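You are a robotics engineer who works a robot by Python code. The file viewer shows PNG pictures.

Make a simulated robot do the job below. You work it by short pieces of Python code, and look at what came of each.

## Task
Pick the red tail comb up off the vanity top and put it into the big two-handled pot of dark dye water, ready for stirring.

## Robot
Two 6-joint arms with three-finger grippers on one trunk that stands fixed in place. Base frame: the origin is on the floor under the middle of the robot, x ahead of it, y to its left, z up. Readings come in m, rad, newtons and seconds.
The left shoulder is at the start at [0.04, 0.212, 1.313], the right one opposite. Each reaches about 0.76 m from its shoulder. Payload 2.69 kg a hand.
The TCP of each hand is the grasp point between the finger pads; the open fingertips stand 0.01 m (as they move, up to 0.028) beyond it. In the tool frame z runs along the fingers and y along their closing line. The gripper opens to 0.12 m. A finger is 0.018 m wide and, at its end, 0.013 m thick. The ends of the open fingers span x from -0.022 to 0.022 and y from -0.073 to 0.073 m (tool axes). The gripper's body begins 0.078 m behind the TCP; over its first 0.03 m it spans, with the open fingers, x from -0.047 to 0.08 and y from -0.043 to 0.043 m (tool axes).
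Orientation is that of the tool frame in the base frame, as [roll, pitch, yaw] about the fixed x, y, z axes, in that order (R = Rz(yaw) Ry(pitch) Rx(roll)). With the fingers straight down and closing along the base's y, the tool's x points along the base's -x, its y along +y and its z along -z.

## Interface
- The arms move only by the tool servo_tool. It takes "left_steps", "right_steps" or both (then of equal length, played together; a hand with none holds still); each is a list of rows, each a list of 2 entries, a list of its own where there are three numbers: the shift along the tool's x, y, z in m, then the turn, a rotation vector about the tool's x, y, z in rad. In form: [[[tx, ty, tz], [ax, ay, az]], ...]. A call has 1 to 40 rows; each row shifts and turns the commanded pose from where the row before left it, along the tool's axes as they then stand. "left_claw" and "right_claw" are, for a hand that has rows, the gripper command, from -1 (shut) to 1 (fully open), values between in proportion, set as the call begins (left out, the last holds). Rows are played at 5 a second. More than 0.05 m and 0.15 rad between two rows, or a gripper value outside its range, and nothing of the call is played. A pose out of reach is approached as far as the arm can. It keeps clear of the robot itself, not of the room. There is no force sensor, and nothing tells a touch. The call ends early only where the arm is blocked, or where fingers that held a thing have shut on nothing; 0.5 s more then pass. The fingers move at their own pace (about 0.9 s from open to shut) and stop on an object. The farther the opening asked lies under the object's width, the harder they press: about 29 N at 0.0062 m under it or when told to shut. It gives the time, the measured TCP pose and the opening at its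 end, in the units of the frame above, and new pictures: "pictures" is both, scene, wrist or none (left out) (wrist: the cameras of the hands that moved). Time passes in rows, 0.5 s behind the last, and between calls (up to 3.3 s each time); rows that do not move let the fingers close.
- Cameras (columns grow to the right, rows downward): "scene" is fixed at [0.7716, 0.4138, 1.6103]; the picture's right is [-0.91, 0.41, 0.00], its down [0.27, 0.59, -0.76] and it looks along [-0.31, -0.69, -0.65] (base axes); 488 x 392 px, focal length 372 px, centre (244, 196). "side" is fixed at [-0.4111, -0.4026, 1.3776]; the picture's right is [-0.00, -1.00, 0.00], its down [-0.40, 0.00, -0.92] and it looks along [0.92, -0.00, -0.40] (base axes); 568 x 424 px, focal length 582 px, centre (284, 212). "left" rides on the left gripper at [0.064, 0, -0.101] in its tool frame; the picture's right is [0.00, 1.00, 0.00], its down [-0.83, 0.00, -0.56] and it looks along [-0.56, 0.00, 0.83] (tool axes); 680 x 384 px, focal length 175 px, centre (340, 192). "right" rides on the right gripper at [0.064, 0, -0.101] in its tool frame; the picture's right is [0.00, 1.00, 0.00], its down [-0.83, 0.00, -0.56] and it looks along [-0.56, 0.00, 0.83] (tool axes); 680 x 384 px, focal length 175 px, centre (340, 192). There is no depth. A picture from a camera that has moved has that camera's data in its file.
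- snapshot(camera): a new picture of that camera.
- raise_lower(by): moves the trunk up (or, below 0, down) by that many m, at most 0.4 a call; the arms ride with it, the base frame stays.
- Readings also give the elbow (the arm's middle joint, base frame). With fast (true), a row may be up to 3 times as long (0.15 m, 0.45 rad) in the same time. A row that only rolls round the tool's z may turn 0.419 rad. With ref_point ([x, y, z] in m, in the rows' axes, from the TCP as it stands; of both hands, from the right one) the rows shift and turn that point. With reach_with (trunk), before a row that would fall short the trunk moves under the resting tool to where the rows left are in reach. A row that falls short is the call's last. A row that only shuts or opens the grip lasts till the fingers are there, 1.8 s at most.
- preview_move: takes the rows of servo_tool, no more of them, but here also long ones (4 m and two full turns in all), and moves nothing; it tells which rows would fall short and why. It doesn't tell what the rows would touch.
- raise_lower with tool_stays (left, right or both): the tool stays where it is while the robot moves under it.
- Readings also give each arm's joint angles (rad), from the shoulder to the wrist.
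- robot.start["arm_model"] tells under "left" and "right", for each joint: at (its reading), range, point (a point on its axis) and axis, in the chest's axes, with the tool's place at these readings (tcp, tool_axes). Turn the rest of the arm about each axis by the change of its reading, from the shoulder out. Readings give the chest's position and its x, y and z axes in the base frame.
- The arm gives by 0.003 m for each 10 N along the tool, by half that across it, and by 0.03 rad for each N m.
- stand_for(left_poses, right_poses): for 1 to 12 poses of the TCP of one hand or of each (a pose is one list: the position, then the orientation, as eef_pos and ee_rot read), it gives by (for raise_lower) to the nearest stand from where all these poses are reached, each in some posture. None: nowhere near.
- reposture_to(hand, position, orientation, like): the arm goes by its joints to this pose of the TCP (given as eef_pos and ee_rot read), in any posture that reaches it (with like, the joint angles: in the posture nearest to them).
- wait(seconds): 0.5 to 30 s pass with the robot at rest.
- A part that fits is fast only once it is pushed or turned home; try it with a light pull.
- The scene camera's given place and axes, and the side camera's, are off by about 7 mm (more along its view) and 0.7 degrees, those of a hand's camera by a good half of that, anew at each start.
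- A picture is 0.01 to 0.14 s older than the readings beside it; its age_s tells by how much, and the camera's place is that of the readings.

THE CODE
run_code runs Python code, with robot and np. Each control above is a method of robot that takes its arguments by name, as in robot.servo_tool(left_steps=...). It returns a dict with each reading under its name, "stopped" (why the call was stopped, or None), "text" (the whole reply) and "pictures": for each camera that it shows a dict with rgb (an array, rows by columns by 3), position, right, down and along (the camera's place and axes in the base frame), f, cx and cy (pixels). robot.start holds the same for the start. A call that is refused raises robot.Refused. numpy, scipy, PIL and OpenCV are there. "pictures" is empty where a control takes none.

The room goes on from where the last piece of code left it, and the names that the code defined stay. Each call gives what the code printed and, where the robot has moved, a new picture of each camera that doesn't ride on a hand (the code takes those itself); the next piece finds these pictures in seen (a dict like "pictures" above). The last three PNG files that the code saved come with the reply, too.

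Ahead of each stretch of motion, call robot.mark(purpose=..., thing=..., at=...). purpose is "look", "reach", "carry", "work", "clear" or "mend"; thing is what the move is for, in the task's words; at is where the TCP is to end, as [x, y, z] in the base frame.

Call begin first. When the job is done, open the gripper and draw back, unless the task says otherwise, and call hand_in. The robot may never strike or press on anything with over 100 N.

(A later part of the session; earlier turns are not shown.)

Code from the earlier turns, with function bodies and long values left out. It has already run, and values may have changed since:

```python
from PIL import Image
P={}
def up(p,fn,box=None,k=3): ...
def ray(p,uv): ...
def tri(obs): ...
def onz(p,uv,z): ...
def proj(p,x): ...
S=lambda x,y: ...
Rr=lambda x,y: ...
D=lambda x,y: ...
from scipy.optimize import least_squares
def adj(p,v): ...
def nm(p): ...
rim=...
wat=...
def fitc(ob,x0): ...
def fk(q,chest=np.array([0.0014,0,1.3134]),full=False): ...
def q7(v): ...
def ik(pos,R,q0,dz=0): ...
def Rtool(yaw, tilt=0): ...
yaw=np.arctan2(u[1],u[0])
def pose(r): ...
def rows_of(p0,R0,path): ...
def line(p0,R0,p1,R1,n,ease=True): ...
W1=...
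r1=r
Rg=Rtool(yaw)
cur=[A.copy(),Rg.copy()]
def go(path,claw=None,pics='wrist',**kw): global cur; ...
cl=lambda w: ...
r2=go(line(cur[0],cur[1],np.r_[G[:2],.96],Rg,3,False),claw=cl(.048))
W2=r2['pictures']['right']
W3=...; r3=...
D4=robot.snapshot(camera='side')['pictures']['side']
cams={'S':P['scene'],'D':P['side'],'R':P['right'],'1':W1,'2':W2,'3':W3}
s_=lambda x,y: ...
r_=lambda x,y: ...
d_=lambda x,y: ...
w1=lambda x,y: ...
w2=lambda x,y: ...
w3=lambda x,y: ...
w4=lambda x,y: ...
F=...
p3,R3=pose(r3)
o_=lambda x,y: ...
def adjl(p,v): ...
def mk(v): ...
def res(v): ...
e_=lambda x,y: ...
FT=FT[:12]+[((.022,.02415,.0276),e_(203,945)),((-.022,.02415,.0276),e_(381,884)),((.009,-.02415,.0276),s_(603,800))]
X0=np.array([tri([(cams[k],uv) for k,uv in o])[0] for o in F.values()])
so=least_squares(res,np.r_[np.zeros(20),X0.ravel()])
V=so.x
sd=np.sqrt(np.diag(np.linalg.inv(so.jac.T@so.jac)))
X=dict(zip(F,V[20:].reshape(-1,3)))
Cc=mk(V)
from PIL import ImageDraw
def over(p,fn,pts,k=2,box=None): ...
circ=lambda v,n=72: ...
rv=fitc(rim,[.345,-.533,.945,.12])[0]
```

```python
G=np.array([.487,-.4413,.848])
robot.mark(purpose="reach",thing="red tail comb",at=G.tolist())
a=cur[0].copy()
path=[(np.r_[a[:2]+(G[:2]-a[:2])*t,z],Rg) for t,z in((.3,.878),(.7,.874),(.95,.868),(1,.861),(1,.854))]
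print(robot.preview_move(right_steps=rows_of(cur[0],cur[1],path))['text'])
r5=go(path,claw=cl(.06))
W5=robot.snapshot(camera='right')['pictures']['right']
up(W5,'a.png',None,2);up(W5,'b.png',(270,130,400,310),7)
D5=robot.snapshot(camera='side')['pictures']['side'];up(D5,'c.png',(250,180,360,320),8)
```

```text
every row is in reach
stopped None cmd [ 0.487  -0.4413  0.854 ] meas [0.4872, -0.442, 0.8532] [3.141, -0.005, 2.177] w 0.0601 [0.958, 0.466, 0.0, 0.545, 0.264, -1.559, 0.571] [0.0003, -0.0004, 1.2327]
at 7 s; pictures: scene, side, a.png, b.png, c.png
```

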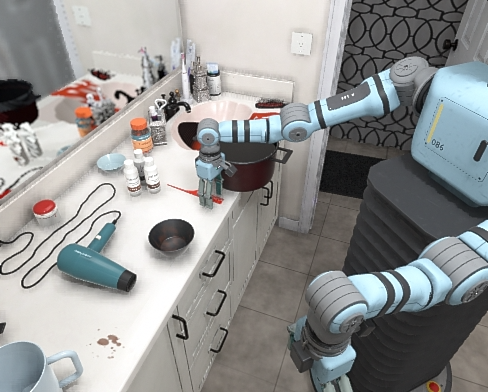

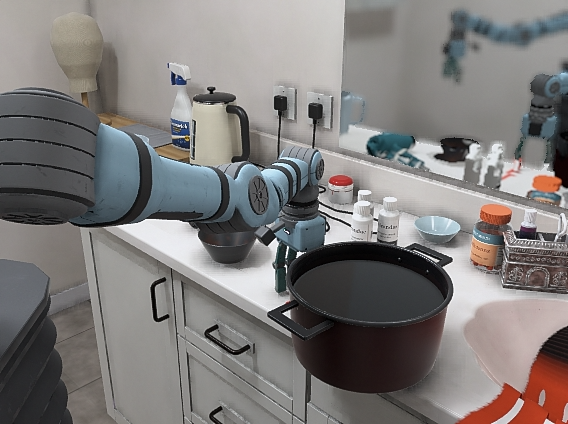

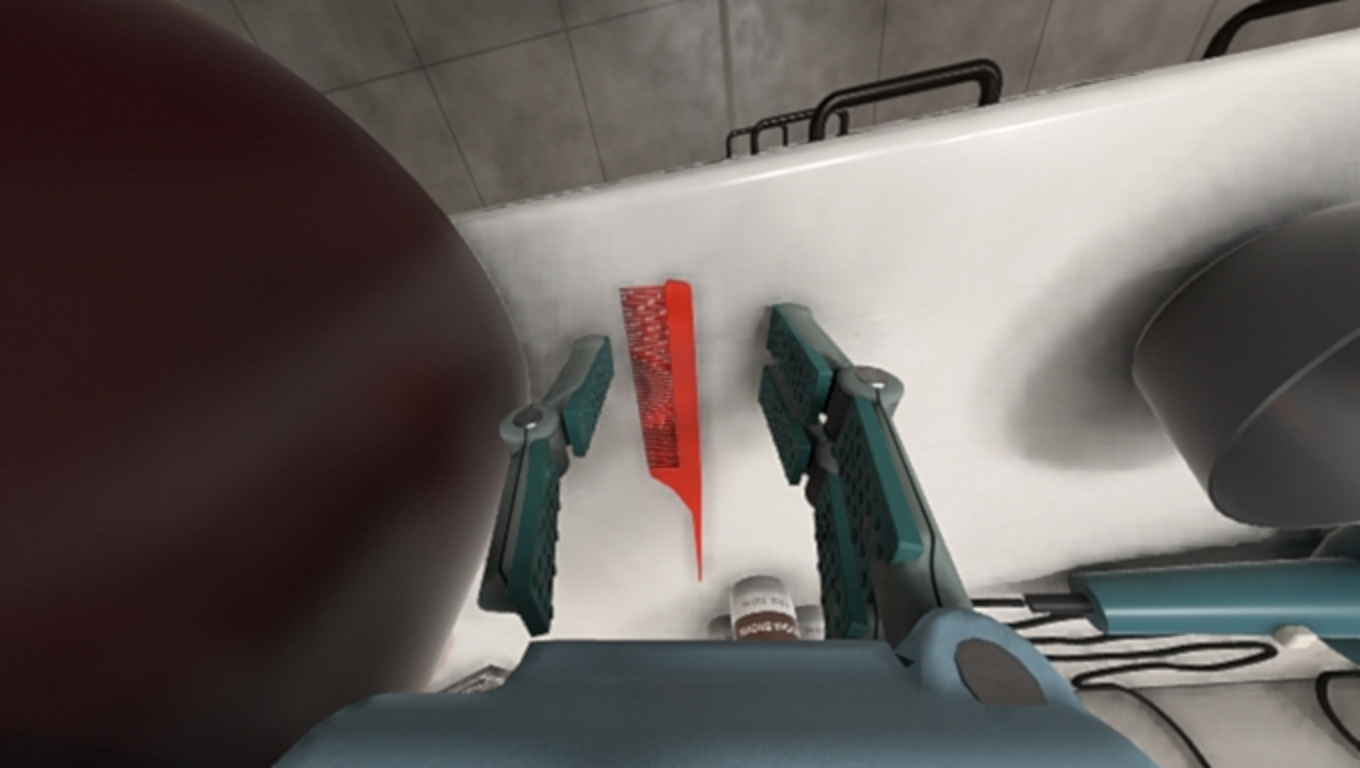

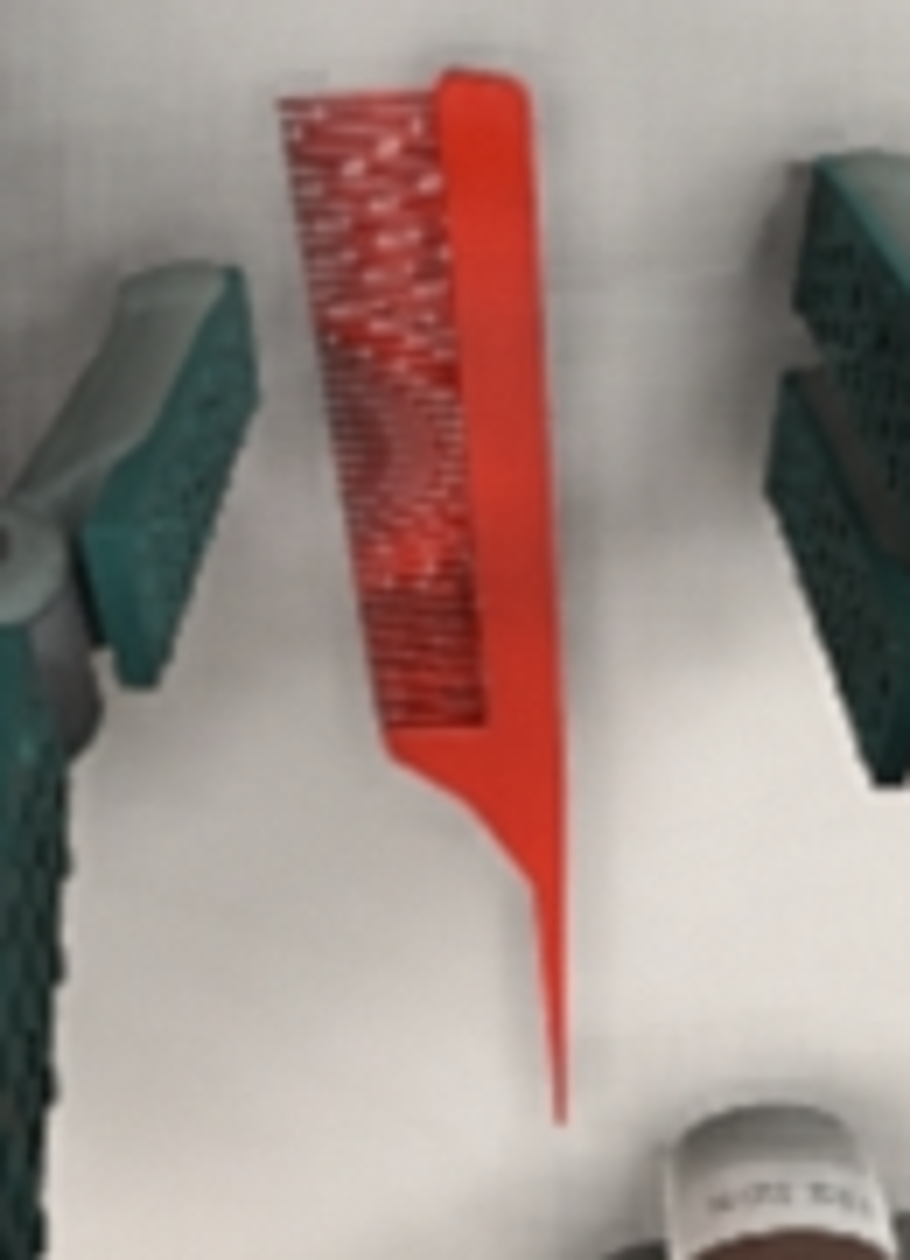

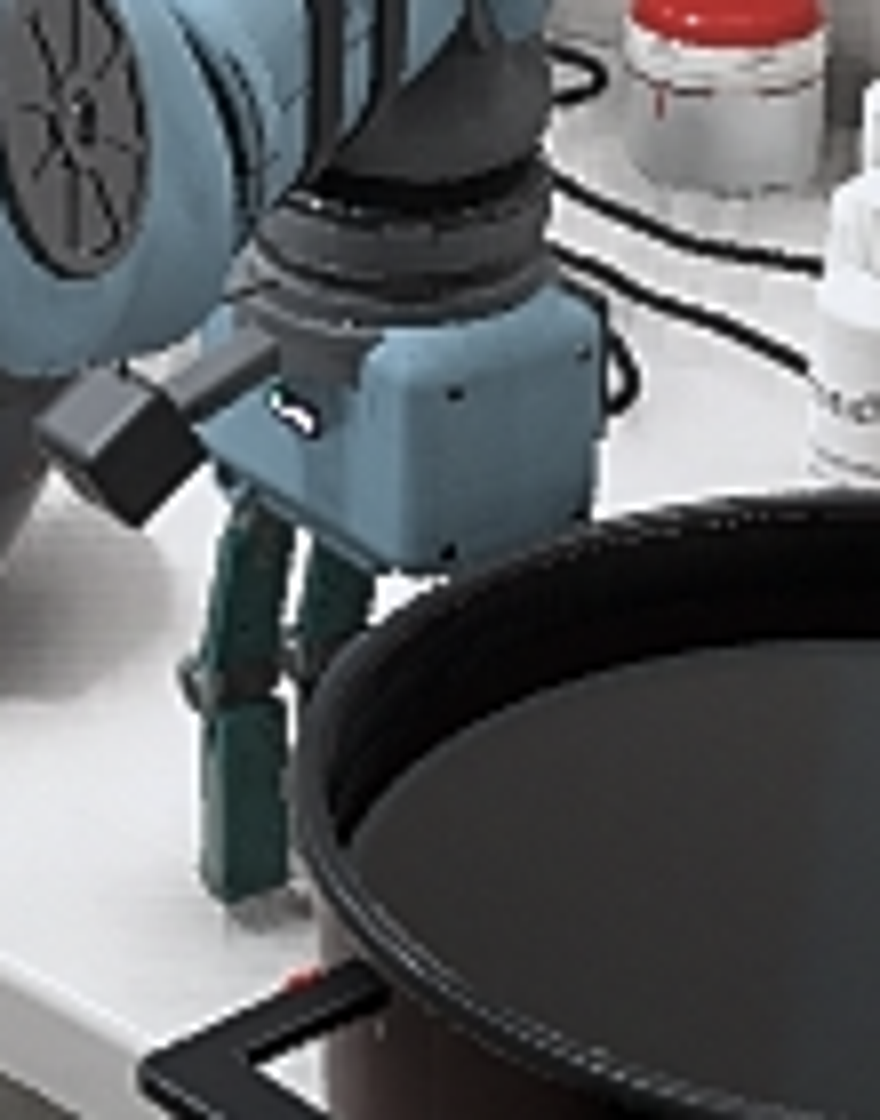

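```python
cams['5']=W5;w5=lambda x,y:('5',(270+x/7,130+y/7))
F['ntail'].append(w5(561,1127));F['ntend'].append(w5(275,100));F['nspine'].append(w5(527,72))
F['nroot']=[w4(368,176),w5(441,72)];F['nneck']=[w4(580,950),w5(533,886)];F['nin']=[w4(503,780),w5(486,727)]
F.pop('nin')
FT+=[((.009,-.03,.0266),('3',w5(243,267)[1])),((-.009,-.03,.0266),('3',w5(260,402)[1])),((.022,.03,.0266),('3',w5(811,158)[1])),((-.022,.03,.0266),('3',w5(762,490)[1]))]
X0=np.array([tri([(cams[k],uv) for k,uv in o])[0] for o in F.values()])
so=least_squares(res,np.r_[np.zeros(20),X0.ravel()]);V=so.x
sd=np.sqrt(np.diag(np.linalg.inv(so.jac.T@so.jac)))
print(V[:18].reshape(3,6).round(4),V[18:20],so.cost)
X=dict(zip(F,V[20:].reshape(-1,3)));Cc=mk(V)
for (k,x),e in zip(X.items(),sd[20:].reshape(-1,3)):print(k,x.round(4),e.round(4),[(c,(proj(Cc[c],X[k])-uv).round(1).tolist()) for c,uv in F[k]])
print(W5['position'],r5['right_eef_pos'])
```

```text
[[ 0.0003 -0.0004  0.0004  0.0004  0.0028 -0.0045]
 [ 0.0063  0.0002 -0.0043  0.0036  0.0061 -0.001 ]
 [-0.0023 -0.0074  0.0019 -0.003  -0.007  -0.0006]] [-0.00069899  0.00050512] 42.72440912143572
tail [ 0.6199 -0.5455  0.822 ] [0.0012 0.0017 0.0023] [('S', [-0.2, -0.5]), ('R', [-0.0, -0.1]), ('1', [-0.1, 0.3]), ('2', [0.2, -0.5])]
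spine [ 0.5018 -0.3718  0.8205] [0.0005 0.0004 0.0015] [('S', [-0.3, 0.1]), ('R', [0.6, 0.1]), ('D', [-0.7, 0.1]), ('1', [-0.7, 0.4]), ('2', [0.1, 0.1])]
tend [ 0.481  -0.3866  0.8236] [0.0005 0.0005 0.0014] [('S', [0.3, -0.4]), ('R', [0.0, -0.1]), ('D', [0.3, 0.1]), ('1', [-0.4, 0.1]), ('2', [0.7, -0.2])]
tstart [ 0.5386 -0.4688  0.8229] [0.0007 0.0012 0.0024] [('S', [-0.4, -0.3]), ('R', [-0.4, 0.1]), ('1', [-0.4, -0.4]), ('2', [0.4, -0.0])]
neck [ 0.5744 -0.4849  0.8201] [0.0009 0.0013 0.0024] [('1', [-0.3, 0.2]), ('2', [0.5, -0.2]), ('R', [-0.7, 0.3]), ('S', [0.6, 0.2])]
ntail [ 0.599  -0.5842  0.8223] [0.0013 0.002  0.0017] [('S', [0.0, -0.1]), ('3', [0.2, -0.3]), ('5', [-0.1, 0.2])]
ntend [ 0.4503 -0.4339  0.823 ] [0.0003 0.0009 0.0021] [('S', [0.6, -0.3]), ('3', [0.2, -0.3]), ('5', [-0.1, 0.3])]
nspine [ 0.4705 -0.4167  0.8214] [0.0003 0.0006 0.0018] [('S', [-0.4, 0.0]), ('3', [-0.2, -0.4]), ('5', [0.1, 0.3])]
h1 [ 0.205  -0.4406  0.9368] [0.0007 0.0008 0.0016] [('S', [0.2, 0.0]), ('R', [0.2, 0.0]), ('D', [0.2, -0.1])]
h2 [ 0.2617 -0.3918  0.9363] [0.0008 0.0007 0.0016] [('S', [0.0, -0.3]), ('R', [-0.0, 0.2]), ('D', [-0.1, 0.2])]
h3 [ 0.4789 -0.6405  0.9372] [0.0007 0.0012 0.0014] [('S', [-0.1, 0.7]), ('R', [0.4, -0.1]), ('D', [0.2, -0.1]), ('1', [-0.3, 0.3])]
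h4 [ 0.4199 -0.6886  0.9386] [0.0012 0.0015 0.0018] [('S', [-0.1, -0.0]), ('R', [-0.1, -0.1]), ('D', [-0.1, 0.0])]
nroot [ 0.4627 -0.4209  0.8247] [0.0003 0.0007 0.0021] [('3', [-0.1, -0.2]), ('5', [0.0, 0.2])]
nneck [ 0.55   -0.5261  0.822 ] [0.0018 0.003  0.0028] [('3', [0.2, -0.7]), ('5', [-0.2, 0.6])]
[ 0.4503 -0.3888  0.954 ] [0.4872, -0.442, 0.8532]
at 7 s; pictures: none, as the robot has not moved
```

```python
G[2]=.849
r6=go([(G,Rg)],pics='none')
r7=go([(G,Rg)],claw=cl(.020))
W7=robot.snapshot(camera='right')['pictures']['right']
up(W7,'b.png',(270,130,400,310),7)
S7=robot.snapshot(camera='scene')['pictures']['scene'];up(S7,'c.png',(150,110,300,230),8)
```

```text
stopped None cmd [ 0.487  -0.4413  0.849 ] meas [0.4879, -0.4414, 0.8477] [-3.14, -0.005, 2.177] w 0.0601 [0.967, 0.463, 0.0, 0.508, 0.258, -1.531, 0.565] [0.0004, -0.0004, 1.2327]
stopped None cmd [ 0.487  -0.4413  0.849 ] meas [0.4875, -0.4407, 0.8483] [-3.14, -0.005, 2.177] w 0.0276 [0.965, 0.463, 0.0, 0.513, 0.257, -1.534, 0.565] [0.0002, -0.0002, 1.2327]
at 9 s; pictures: scene, side, b.png, c.png
```

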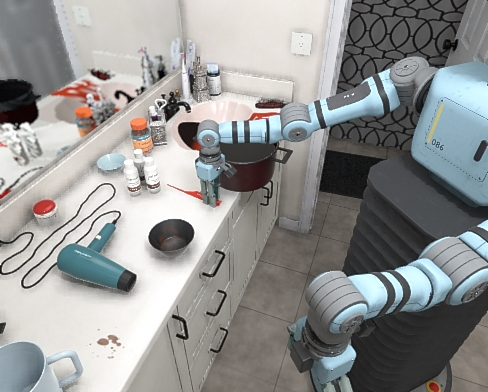

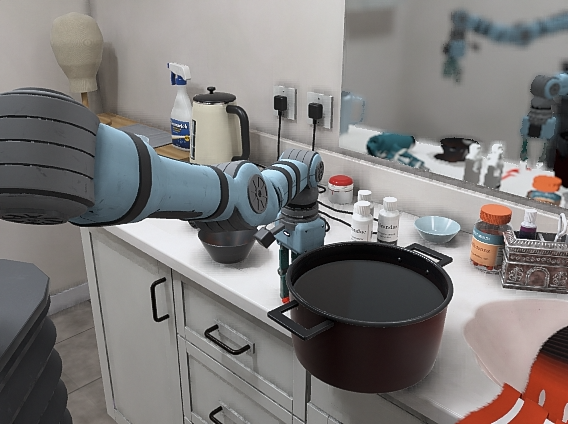

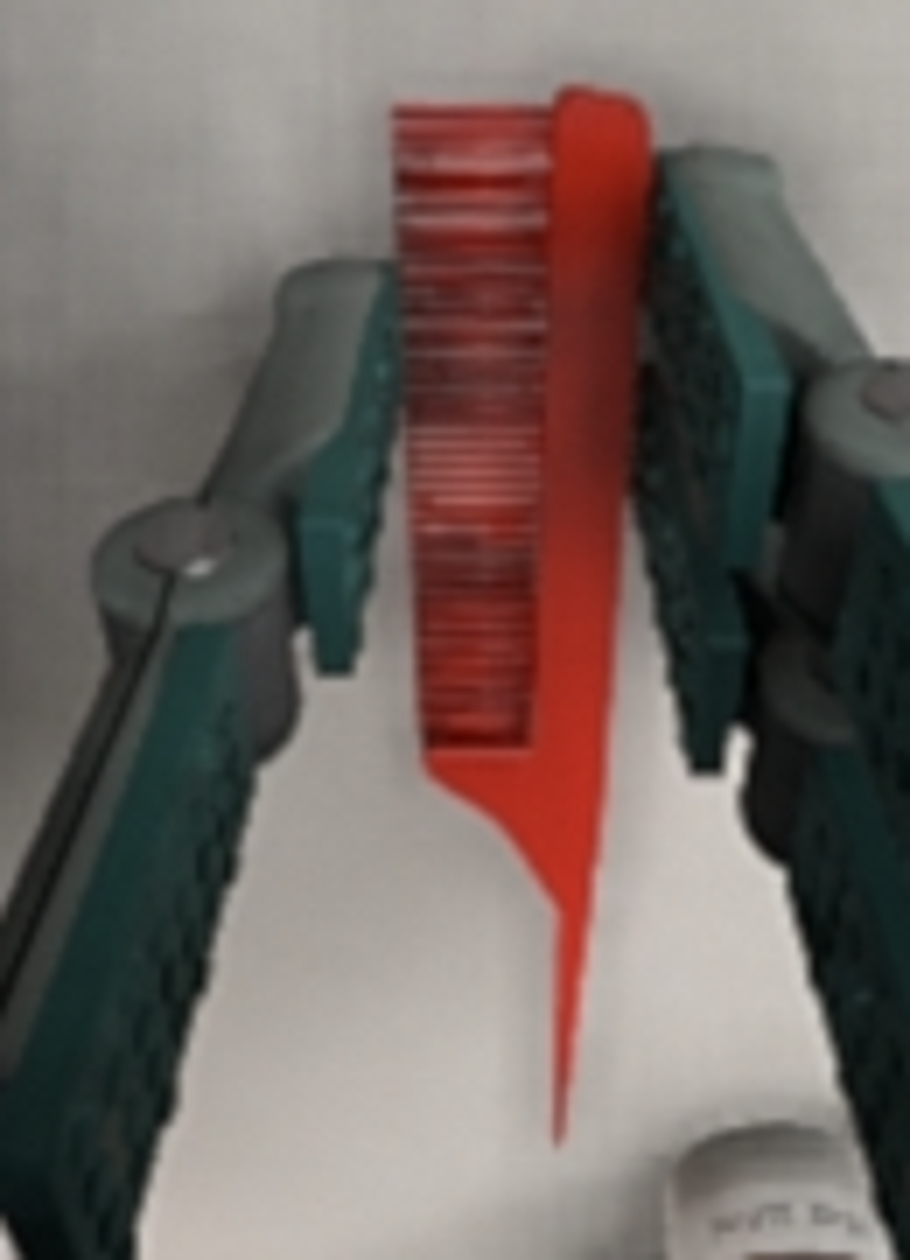

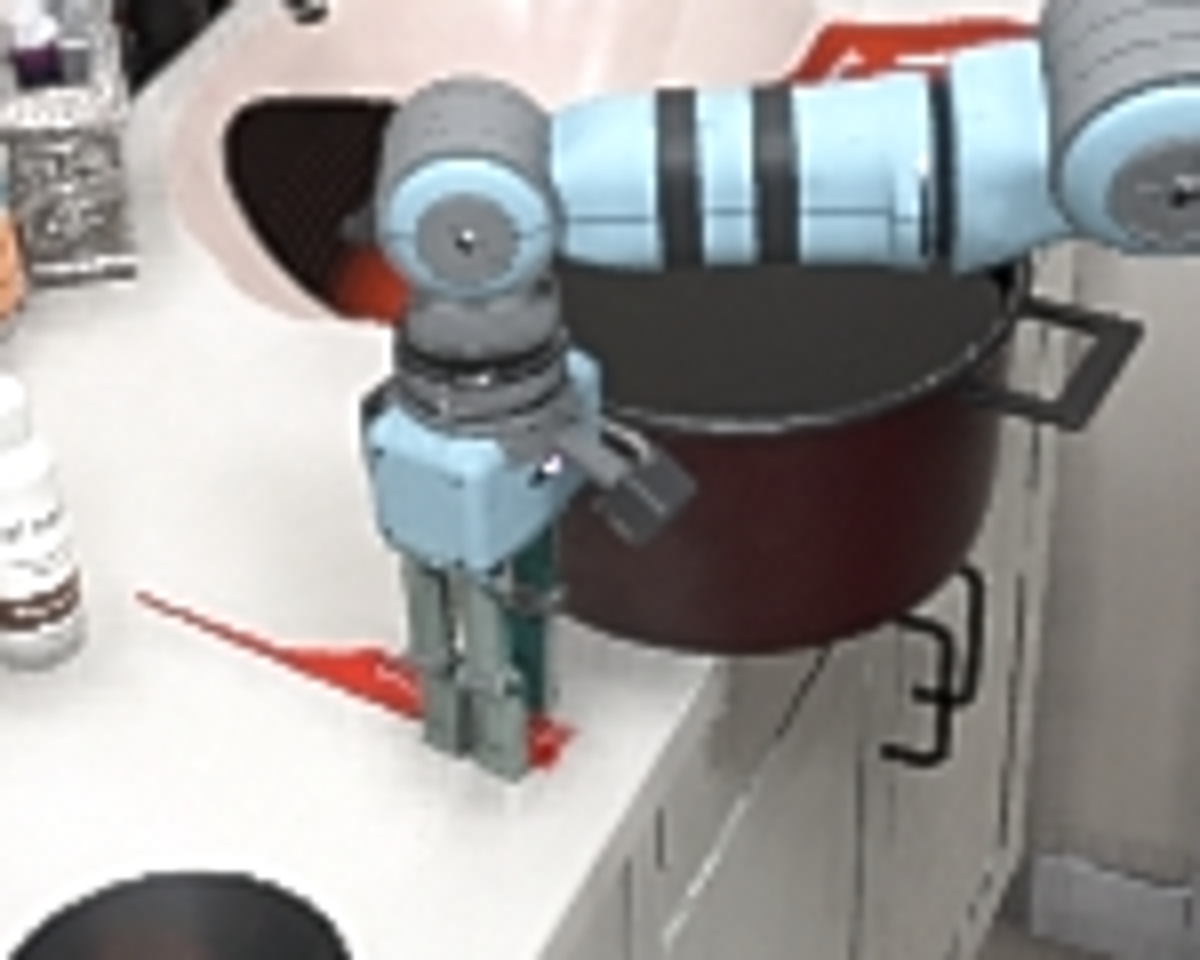

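```python
p7,R7=pose(r7);c7=adjl(W7,V[12:18])
w7=lambda x,y:(270+x/7,130+y/7)
TT={k:R7.T@(onz(c7,w7(*uv),.8222)-p7) for k,uv in dict(tail=(558,1148),tend=(391,106),spine=(648,92),sh=(426,778)).items()}
print({k:v.round(4) for k,v in TT.items()})
pc=np.array([.342,-.540,0])
def final(yd,tilt,ztip=.828,hor=.142):
    y_=np.radians(yd);R=Rtool(y_,np.radians(tilt));d=np.array([np.cos(y_),np.sin(y_),0])
    tip=pc+d*(hor-.1135)+[0,0,ztip]
    return tip-R@np.array([TT['tail'][0],0,.026]),R
PF,RF=final(-97,42.5);print(PF,ik(PF,RF,[.5,.9,0,.9,1.4,-1.8,1.2],0))
robot.mark(purpose="carry",thing="red tail comb",at=PF.tolist())
r8=robot.raise_lower(by=0.08);cur[0][2]+=.08
print(r8['stopped'],r8['right_eef_pos'],r8['right_width'],r8['chest position'])
W8=robot.snapshot(camera='right')['pictures']['right']
up(W8,'b.png',(270,130,400,310),7);over(adjl(W8,V[12:18]),'a.png',circ(rv))
```

```text
{'tail': array([-0.1855,  0.0094,  0.0252]), 'tend': array([ 0.0263, -0.0146,  0.0263]), 'spine': array([0.0279, 0.0117, 0.0262]), 'sh': array([-0.0764, -0.0139,  0.0257])}
[ 0.35305197 -0.44998895  0.97247966] (array([ 0.51583432,  0.90934881,  0.        ,  0.73552174,  1.42177781,
       -1.85224854,  1.14195688]), np.float64(1.302307960231932e-09))
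None [0.4865, -0.4418, 0.9279] 0.0276 [0.0001, -0.0014, 1.3127]
at 10 s; pictures: scene, side, b.png, a.png
```

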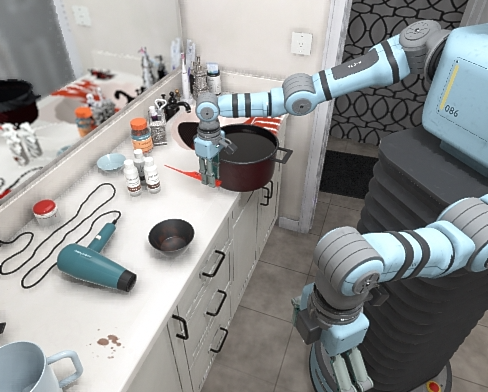

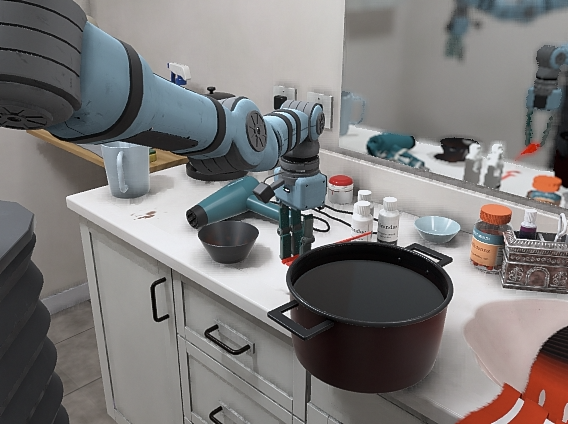

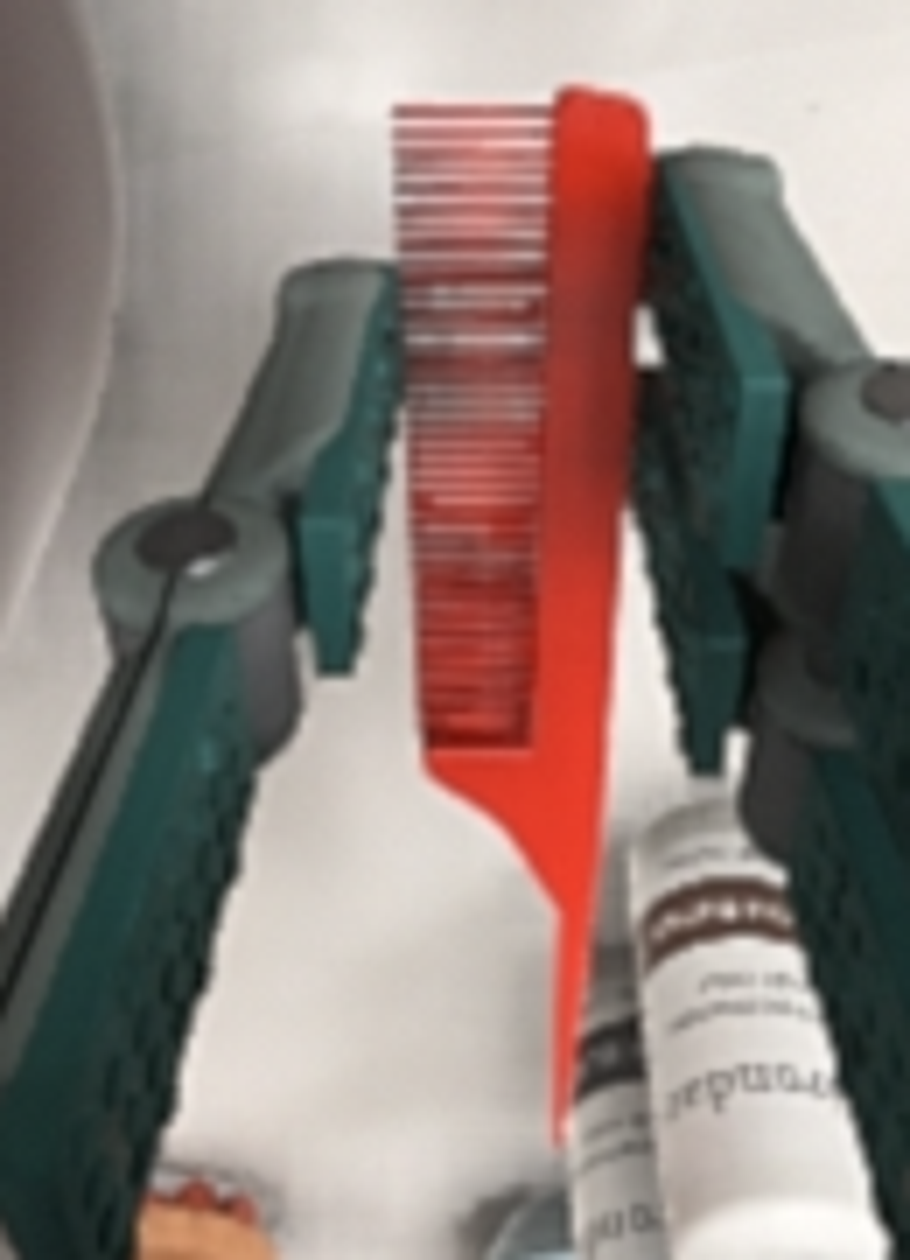

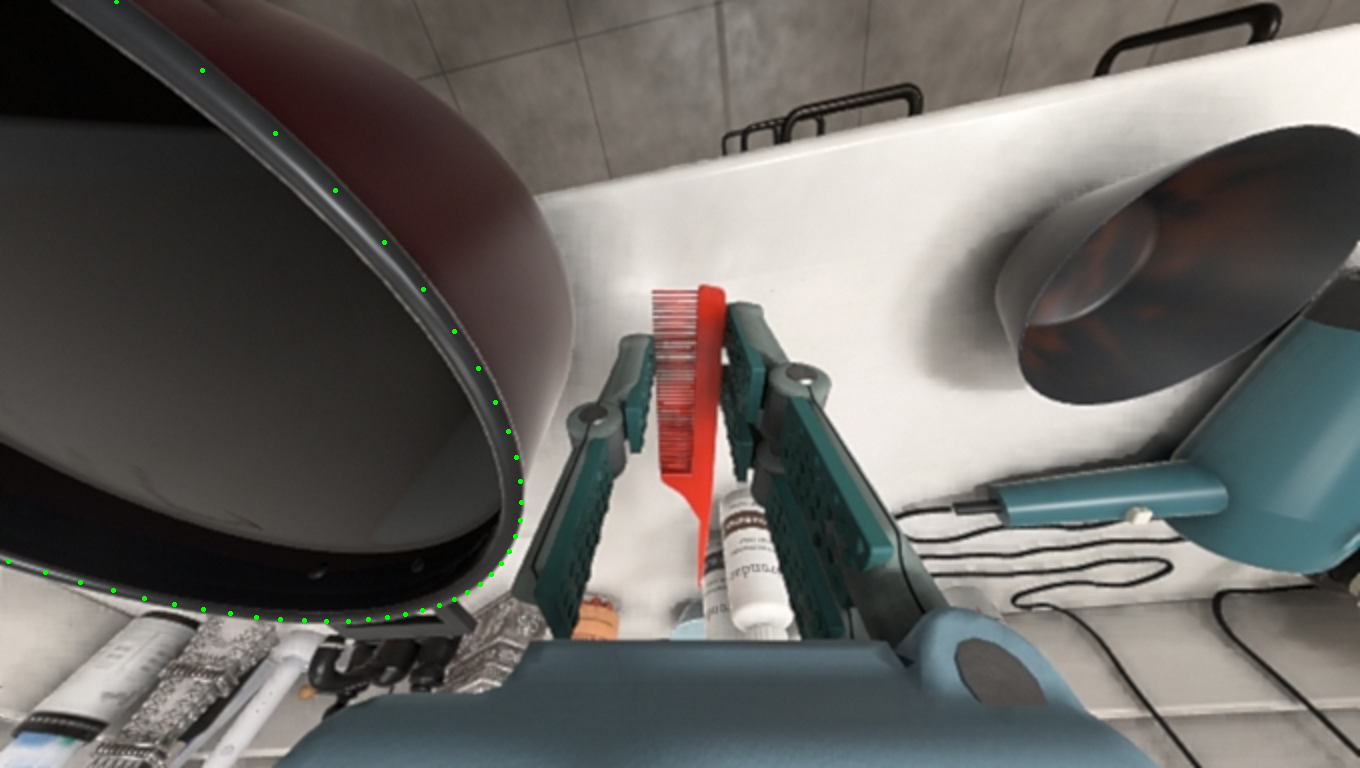

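```python
from scipy.interpolate import PchipInterpolator as PI
K=np.array([[*cur[0],np.degrees(yaw),0],[.485,-.441,.985,-56,0],[.46,-.44,1.012,-64,0],[.40,-.44,1.018,-83,5],[.362,-.441,1.011,-95,22],[.354,-.446,.992,-97,39.5]])
sp=PI([0,2.3,4,7,10,13],K)
path=[(v[:3],Rtool(np.radians(v[3]),np.radians(v[4]))) for v in sp(np.arange(1,14))]
body=[[x,y,.028] for x in np.linspace(-.08,.028,12) for y in(-.014,.014)]+[[x,.0095,.028] for x in np.linspace(-.186,-.08,12)]+[[x,y,.028] for x in np.linspace(-.022,.022,9) for y in(-.028,.028)]
body=np.array(body)
def clear(p,R):
    Q=p+body@R.T;rr=np.linalg.norm(Q[:,:2]-pc[:2],axis=1)
    return np.hypot(np.maximum(0,np.abs(rr-.118)-.005),np.maximum(0,Q[:,2]-.950)).min()
q=np.array(r8['right_joint angles'])
for p,R in path+[(PF,RF)]:
    q,e=ik(p,R,q,0);print(p.round(3),'tail',(p+R@TT['tail']).round(3),'clr',round(clear(p,R),4),q.round(2),round(e,4),fk(q,full=True)[2][3].round(2))
rw=rows_of(cur[0],cur[1],path);print(np.linalg.norm(np.array(rw),axis=2).max(0))
print(robot.preview_move(right_steps=rows_of(cur[0],cur[1],path+[(PF,RF)]))['text'])
```

```text
[ 0.487 -0.441  0.956] tail [ 0.6   -0.589  0.931] clr 0.0241 [ 0.92  0.48  0.    0.7   0.29 -1.67  0.6 ] 0.0 [ 0.26 -0.35  1.18]
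[ 0.485 -0.441  0.979] tail [ 0.597 -0.589  0.954] clr 0.0233 [ 0.92  0.5   0.    0.79  0.3  -1.76  0.63] 0.0 [ 0.26 -0.35  1.18]
[ 0.478 -0.441  0.999] tail [ 0.584 -0.593  0.974] clr 0.0271 [ 0.89  0.52  0.    0.92  0.33 -1.86  0.7 ] 0.0 [ 0.26 -0.36  1.18]
[ 0.46  -0.44   1.012] tail [ 0.55  -0.603  0.987] clr 0.034 [ 0.82  0.56  0.    1.1   0.41 -1.97  0.85] 0.0 [ 0.24 -0.37  1.16]
[ 0.44  -0.44   1.015] tail [ 0.512 -0.611  0.988] clr 0.0362 [ 0.74  0.61  0.    1.21  0.5  -2.01  1.01] 0.0031 [ 0.22 -0.38  1.16]
[ 0.419 -0.44   1.017] tail [ 0.469 -0.617  0.984] clr 0.0328 [ 0.64  0.69  0.    1.32  0.66 -2.01  1.19] 0.0105 [ 0.2  -0.4   1.15]
[ 0.4   -0.44   1.018] tail [ 0.432 -0.62   0.977] clr 0.0239 [ 0.56  0.77  0.    1.41  0.82 -2.01  1.37] 0.0088 [ 0.18 -0.42  1.15]
[ 0.384 -0.44   1.017] tail [ 0.4   -0.619  0.962] clr 0.0179 [ 0.52  0.83  0.    1.42  0.96 -2.01  1.49] 0.0 [ 0.16 -0.43  1.16]
[ 0.37  -0.44   1.014] tail [ 0.372 -0.613  0.94 ] clr 0.0335 [ 0.44  0.92  0.    1.4   1.16 -1.92  1.57] 0.0 [ 0.14 -0.45  1.17]
[ 0.362 -0.441  1.011] tail [ 0.357 -0.604  0.918] clr 0.0304 [ 0.38  0.98  0.    1.34  1.32 -1.84  1.56] 0.0 [ 0.13 -0.46  1.17]
[ 0.358 -0.442  1.006] tail [ 0.351 -0.595  0.898] clr 0.0258 [ 0.37  1.    0.    1.25  1.41 -1.81  1.51] 0.0 [ 0.12 -0.46  1.18]
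[ 0.355 -0.444  1.   ] tail [ 0.348 -0.584  0.876] clr 0.02 [ 0.38  0.99  0.    1.12  1.48 -1.8   1.42] 0.0 [ 0.13 -0.46  1.17]
[ 0.354 -0.446  0.992] tail [ 0.348 -0.573  0.855] clr 0.0135 [ 0.43  0.96  0.    0.94  1.5  -1.84  1.29] 0.0 [ 0.14 -0.45  1.17]
[ 0.353 -0.45   0.972] tail [ 0.348 -0.57   0.829] clr 0.0018 [ 0.52  0.91  0.    0.74  1.42 -1.85  1.14] 0.0 [ 0.15 -0.44  1.17]
[0.02721393 0.13494224]
right hand would fall short: row 6, 7, 14 (row 6: joint 5 at its end (1 is at the shoulder); short by 0.023 m and 0.122 rad; another posture of the arm reaches the last pose; with reach_with the robot looks for a place from which the rows are in reach)
at 10 s; pictures: scene, side
```

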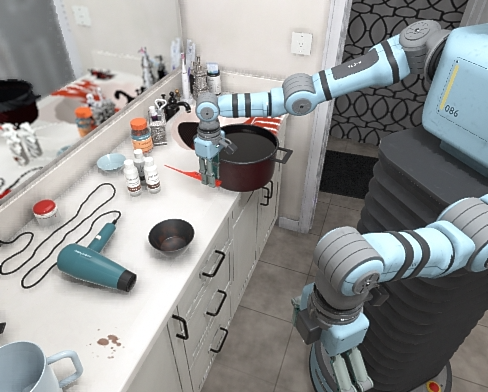

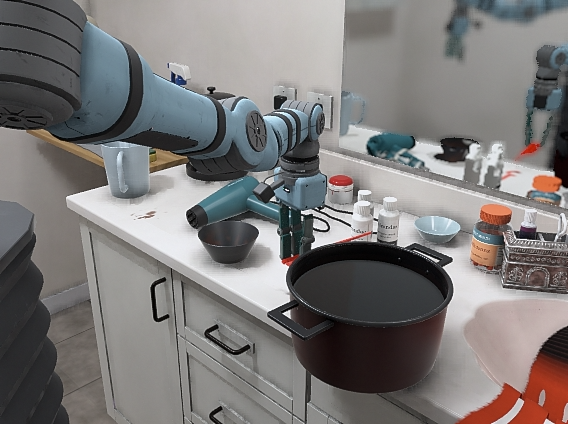

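```python
PL={}
for yd in(-105,-112):
    PF,RF=final(yd,43.3);d=np.array([np.cos(np.radians(yd)),np.sin(np.radians(yd)),0])
    K=np.array([[*cur[0],np.degrees(yaw),0],[.486,-.442,.982,-57,0],[.462,-.452,1.003,-68,0],[.418,-.458,1.006,-90,3],[*(PF-d*.004+[0,0,.032]),yd+4,21],[*(PF-d*.004+[0,0,.018]),yd,40.5]])
    sp=PI([0,2.3,4,7,10,13],K)
    path=[(v[:3],Rtool(np.radians(v[3]),np.radians(v[4]))) for v in sp(np.arange(1,14))]
    q=np.array(r8['right_joint angles'])
    ret=[(PF-RF[:,2]*.025+[0,0,.02],RF),(PF-RF[:,2]*.03+[0,0,.06],RF),(PF-RF[:,2]*.03+[0,0,.1],RF)]
    for p,R in path+[(PF,RF)]+ret:
        q,e=ik(p,R,q,0);print(p.round(3),'tail',(p+R@TT['tail']).round(3),'clr',round(clear(p,R),4),q.round(2),round(e,4))
    rw=rows_of(cur[0],cur[1],path);print(np.linalg.norm(np.array(rw),axis=2).max(0))
    print(robot.preview_move(right_steps=rows_of(cur[0],cur[1],path+[(PF,RF)]+ret))['text'])
    PL[yd]=(path,PF,RF)
```

```text
[ 0.487 -0.441  0.956] tail [ 0.599 -0.589  0.931] clr 0.0242 [ 0.93  0.48  0.    0.69  0.28 -1.67  0.6 ] 0.0
[ 0.486 -0.442  0.977] tail [ 0.596 -0.592  0.952] clr 0.0235 [ 0.93  0.49  0.    0.77  0.29 -1.75  0.63] 0.0
[ 0.479 -0.445  0.993] tail [ 0.58  -0.602  0.968] clr 0.0216 [ 0.9   0.52  0.    0.87  0.32 -1.83  0.71] 0.0
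[ 0.462 -0.452  1.003] tail [ 0.54  -0.62   0.978] clr 0.025 [ 0.83  0.57  0.    1.01  0.4  -1.91  0.88] 0.0
[ 0.448 -0.455  1.005] tail [ 0.503 -0.632  0.978] clr 0.0261 [ 0.78  0.61  0.    1.1   0.46 -1.95  1.04] 0.0
[ 0.433 -0.457  1.006] tail [ 0.463 -0.64   0.976] clr 0.0244 [ 0.72  0.66  0.    1.18  0.55 -1.97  1.21] 0.0
[ 0.418 -0.458  1.006] tail [ 0.427 -0.642  0.971] clr 0.0191 [ 0.65  0.71  0.    1.25  0.65 -1.98  1.37] 0.0
[ 0.397 -0.456  1.006] tail [ 0.392 -0.637  0.958] clr 0.0064 [ 0.56  0.8   0.    1.33  0.85 -1.96  1.51] 0.0
[ 0.376 -0.452  1.006] tail [ 0.36  -0.626  0.937] clr 0.0254 [ 0.44  0.92  0.    1.37  1.11 -1.88  1.62] 0.0
[ 0.366 -0.45   1.006] tail [ 0.344 -0.613  0.916] clr 0.0297 [ 0.36  0.99  0.    1.33  1.31 -1.79  1.64] 0.0
[ 0.366 -0.45   1.004] tail [ 0.341 -0.602  0.897] clr 0.0271 [ 0.35  1.01  0.    1.24  1.42 -1.74  1.59] 0.0
[ 0.366 -0.45   0.999] tail [ 0.34  -0.589  0.875] clr 0.0216 [ 0.36  1.01  0.    1.12  1.51 -1.72  1.51] 0.0
[ 0.366 -0.45   0.992] tail [ 0.343 -0.573  0.853] clr 0.0148 [ 0.39  0.98  0.    0.96  1.57 -1.74  1.4 ] 0.0
[ 0.365 -0.454  0.974] tail [ 0.344 -0.571  0.829] clr 0.0041 [ 0.46  0.93  0.    0.78  1.52 -1.76  1.27] 0.0
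[ 0.361 -0.471  1.012] tail [ 0.339 -0.587  0.867] clr 0.0425 [ 0.5   1.    0.    0.8   1.56 -1.83  1.3 ] 0.0
[ 0.36  -0.474  1.056] tail [ 0.338 -0.59   0.91 ] clr 0.064 [ 0.51  1.07  0.    0.9   1.64 -1.88  1.41] 0.0
[ 0.36  -0.474  1.096] tail [ 0.338 -0.59   0.95 ] clr 0.064 [ 0.55  1.12  0.    0.96  1.68 -1.93  1.51] 0.0
[0.02677737 0.14063035]
every row is in reach
[ 0.487 -0.441  0.956] tail [ 0.599 -0.589  0.931] clr 0.0242 [ 0.93  0.48  0.    0.69  0.28 -1.67  0.6 ] 0.0
[ 0.486 -0.442  0.977] tail [ 0.596 -0.592  0.952] clr 0.0235 [ 0.93  0.49  0.    0.77  0.29 -1.75  0.63] 0.0
[ 0.479 -0.445  0.993] tail [ 0.58  -0.602  0.968] clr 0.0216 [ 0.9   0.52  0.    0.87  0.32 -1.83  0.71] 0.0
[ 0.462 -0.452  1.003] tail [ 0.54  -0.62   0.978] clr 0.025 [ 0.83  0.57  0.    1.01  0.4  -1.91  0.88] 0.0
[ 0.447 -0.455  1.005] tail [ 0.504 -0.632  0.978] clr 0.0261 [ 0.77  0.61  0.    1.11  0.46 -1.95  1.04] 0.0
[ 0.433 -0.457  1.006] tail [ 0.465 -0.639  0.976] clr 0.0244 [ 0.72  0.66  0.    1.18  0.55 -1.97  1.2 ] 0.0
[ 0.418 -0.458  1.006] tail [ 0.427 -0.642  0.971] clr 0.0191 [ 0.65  0.71  0.    1.25  0.65 -1.98  1.37] 0.0
[ 0.401 -0.457  1.006] tail [ 0.388 -0.638  0.958] clr 0.0073 [ 0.57  0.79  0.    1.31  0.83 -1.96  1.55] 0.0
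[ 0.384 -0.455  1.006] tail [ 0.352 -0.626  0.937] clr 0.0263 [ 0.46  0.91  0.    1.34  1.09 -1.86  1.7 ] 0.0
[ 0.377 -0.454  1.006] tail [ 0.335 -0.613  0.916] clr 0.0297 [ 0.38  0.99  0.    1.32  1.29 -1.75  1.74] 0.0
[ 0.377 -0.454  1.004] tail [ 0.333 -0.601  0.897] clr 0.0271 [ 0.34  1.02  0.    1.24  1.42 -1.68  1.7 ] 0.0
[ 0.377 -0.454  0.999] tail [ 0.334 -0.588  0.875] clr 0.0217 [ 0.32  1.02  0.    1.14  1.54 -1.64  1.63] 0.0
[ 0.377 -0.454  0.992] tail [ 0.339 -0.573  0.853] clr 0.0148 [ 0.34  1.    0.    1.01  1.62 -1.63  1.51] 0.0
[ 0.375 -0.458  0.974] tail [ 0.34  -0.57   0.829] clr 0.0041 [ 0.39  0.96  0.    0.85  1.6  -1.65  1.39] 0.0
[ 0.369 -0.474  1.012] tail [ 0.333 -0.586  0.867] clr 0.0425 [ 0.4   1.04  0.    0.89  1.67 -1.71  1.43] 0.0
[ 0.368 -0.477  1.056] tail [ 0.332 -0.59   0.91 ] clr 0.064 [ 0.4   1.12  0.    0.98  1.75 -1.74  1.53] 0.0
[ 0.368 -0.477  1.096] tail [ 0.332 -0.59   0.95 ] clr 0.064 [ 0.44  1.18  0.    1.04  1.79 -1.79  1.62] 0.0
[0.02677737 0.16798339]
every row is in reach
at 10 s; pictures: scene, side
```

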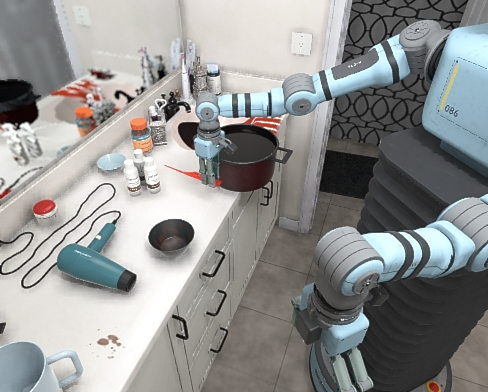

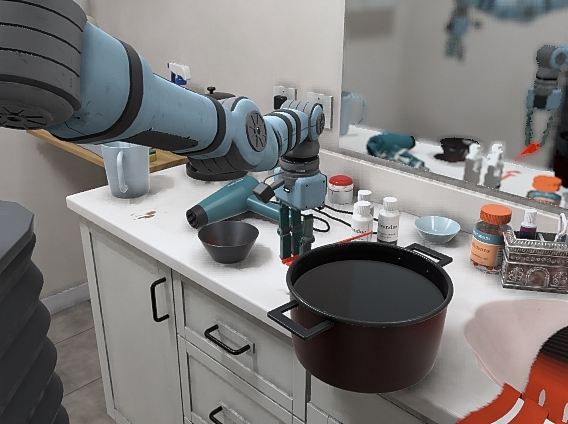

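```python
yd=-107
PF,RF=final(yd,43.3);d=np.array([np.cos(np.radians(yd)),np.sin(np.radians(yd)),0])
K=np.array([[*cur[0],np.degrees(yaw),0],[.486,-.442,.982,-57,0],[.462,-.452,1.003,-70,0],[.419,-.459,1.005,-93,.5],[.388,-.456,1.006,-104,8],[*(PF-d*.004+[0,0,.031]),yd,23],[*(PF-d*.004+[0,0,.018]),yd,40.5]])
sp=PI([0,2.3,4,7,9,11.5,14],K)
mkp=lambda ts:[(v[:3],Rtool(np.radians(v[3]),np.radians(v[4]))) for v in sp(ts)]
path=mkp(np.arange(1,15))
cm=min(clear(p,R) for p,R in mkp(np.arange(0,13,.1)))
rw=rows_of(cur[0],cur[1],path);mx=np.linalg.norm(np.array(rw),axis=2).max(0)
tx=robot.preview_move(right_steps=rw)['text'];print(cm,mx,tx)
if cm>.014 and mx[1]<.15 and 'every row' in tx:
    robot.mark(purpose="carry",thing="red tail comb",at=PF.tolist())
    r9=go(path)
    W9=robot.snapshot(camera='right')['pictures']['right'];over(adjl(W9,V[12:18]),'a.png',circ(rv)+circ([.342,-.54,.946,.1135]))
    D9=robot.snapshot(camera='side')['pictures']['side'];up(D9,'b.png',(240,180,470,370),5)
    S9=robot.snapshot(camera='scene')['pictures']['scene'];up(S9,'c.png',(180,90,300,200),8)
```

```text
0.01641063028557094 [0.02677737 0.16004034] every row is in reach
at 10 s; pictures: scene, side
```

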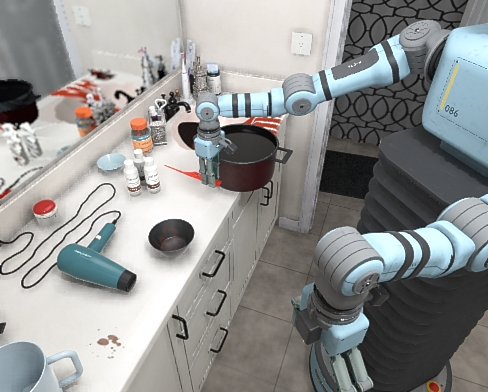

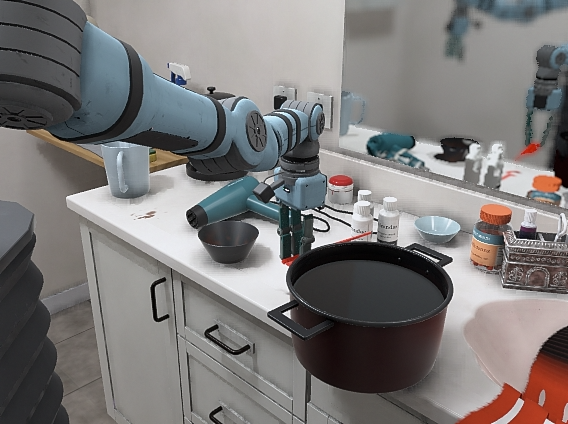

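```python
path=mkp(np.linspace(0,14,18)[1:])
robot.mark(purpose="carry",thing="red tail comb",at=PF.tolist())
r9=go(path)
W9=robot.snapshot(camera='right')['pictures']['right'];over(adjl(W9,V[12:18]),'a.png',circ(rv)+circ([.342,-.54,.946,.1135]))
D9=robot.snapshot(camera='side')['pictures']['side'];up(D9,'b.png',(240,180,470,370),5)
S9=robot.snapshot(camera='scene')['pictures']['scene'];up(S9,'c.png',(180,90,300,200),8)
```

```text
stopped None cmd [ 0.3691 -0.4514  0.9921] meas [0.3683, -0.4508, 0.9924] [3.136, -0.705, 1.278] w 0.0276 [0.375, 0.99, 0.0, 0.981, 1.59, -1.703, 1.436] [0.001, -0.0013, 1.3128]
at 14 s; pictures: scene, side, a.png, b.png, c.png
```

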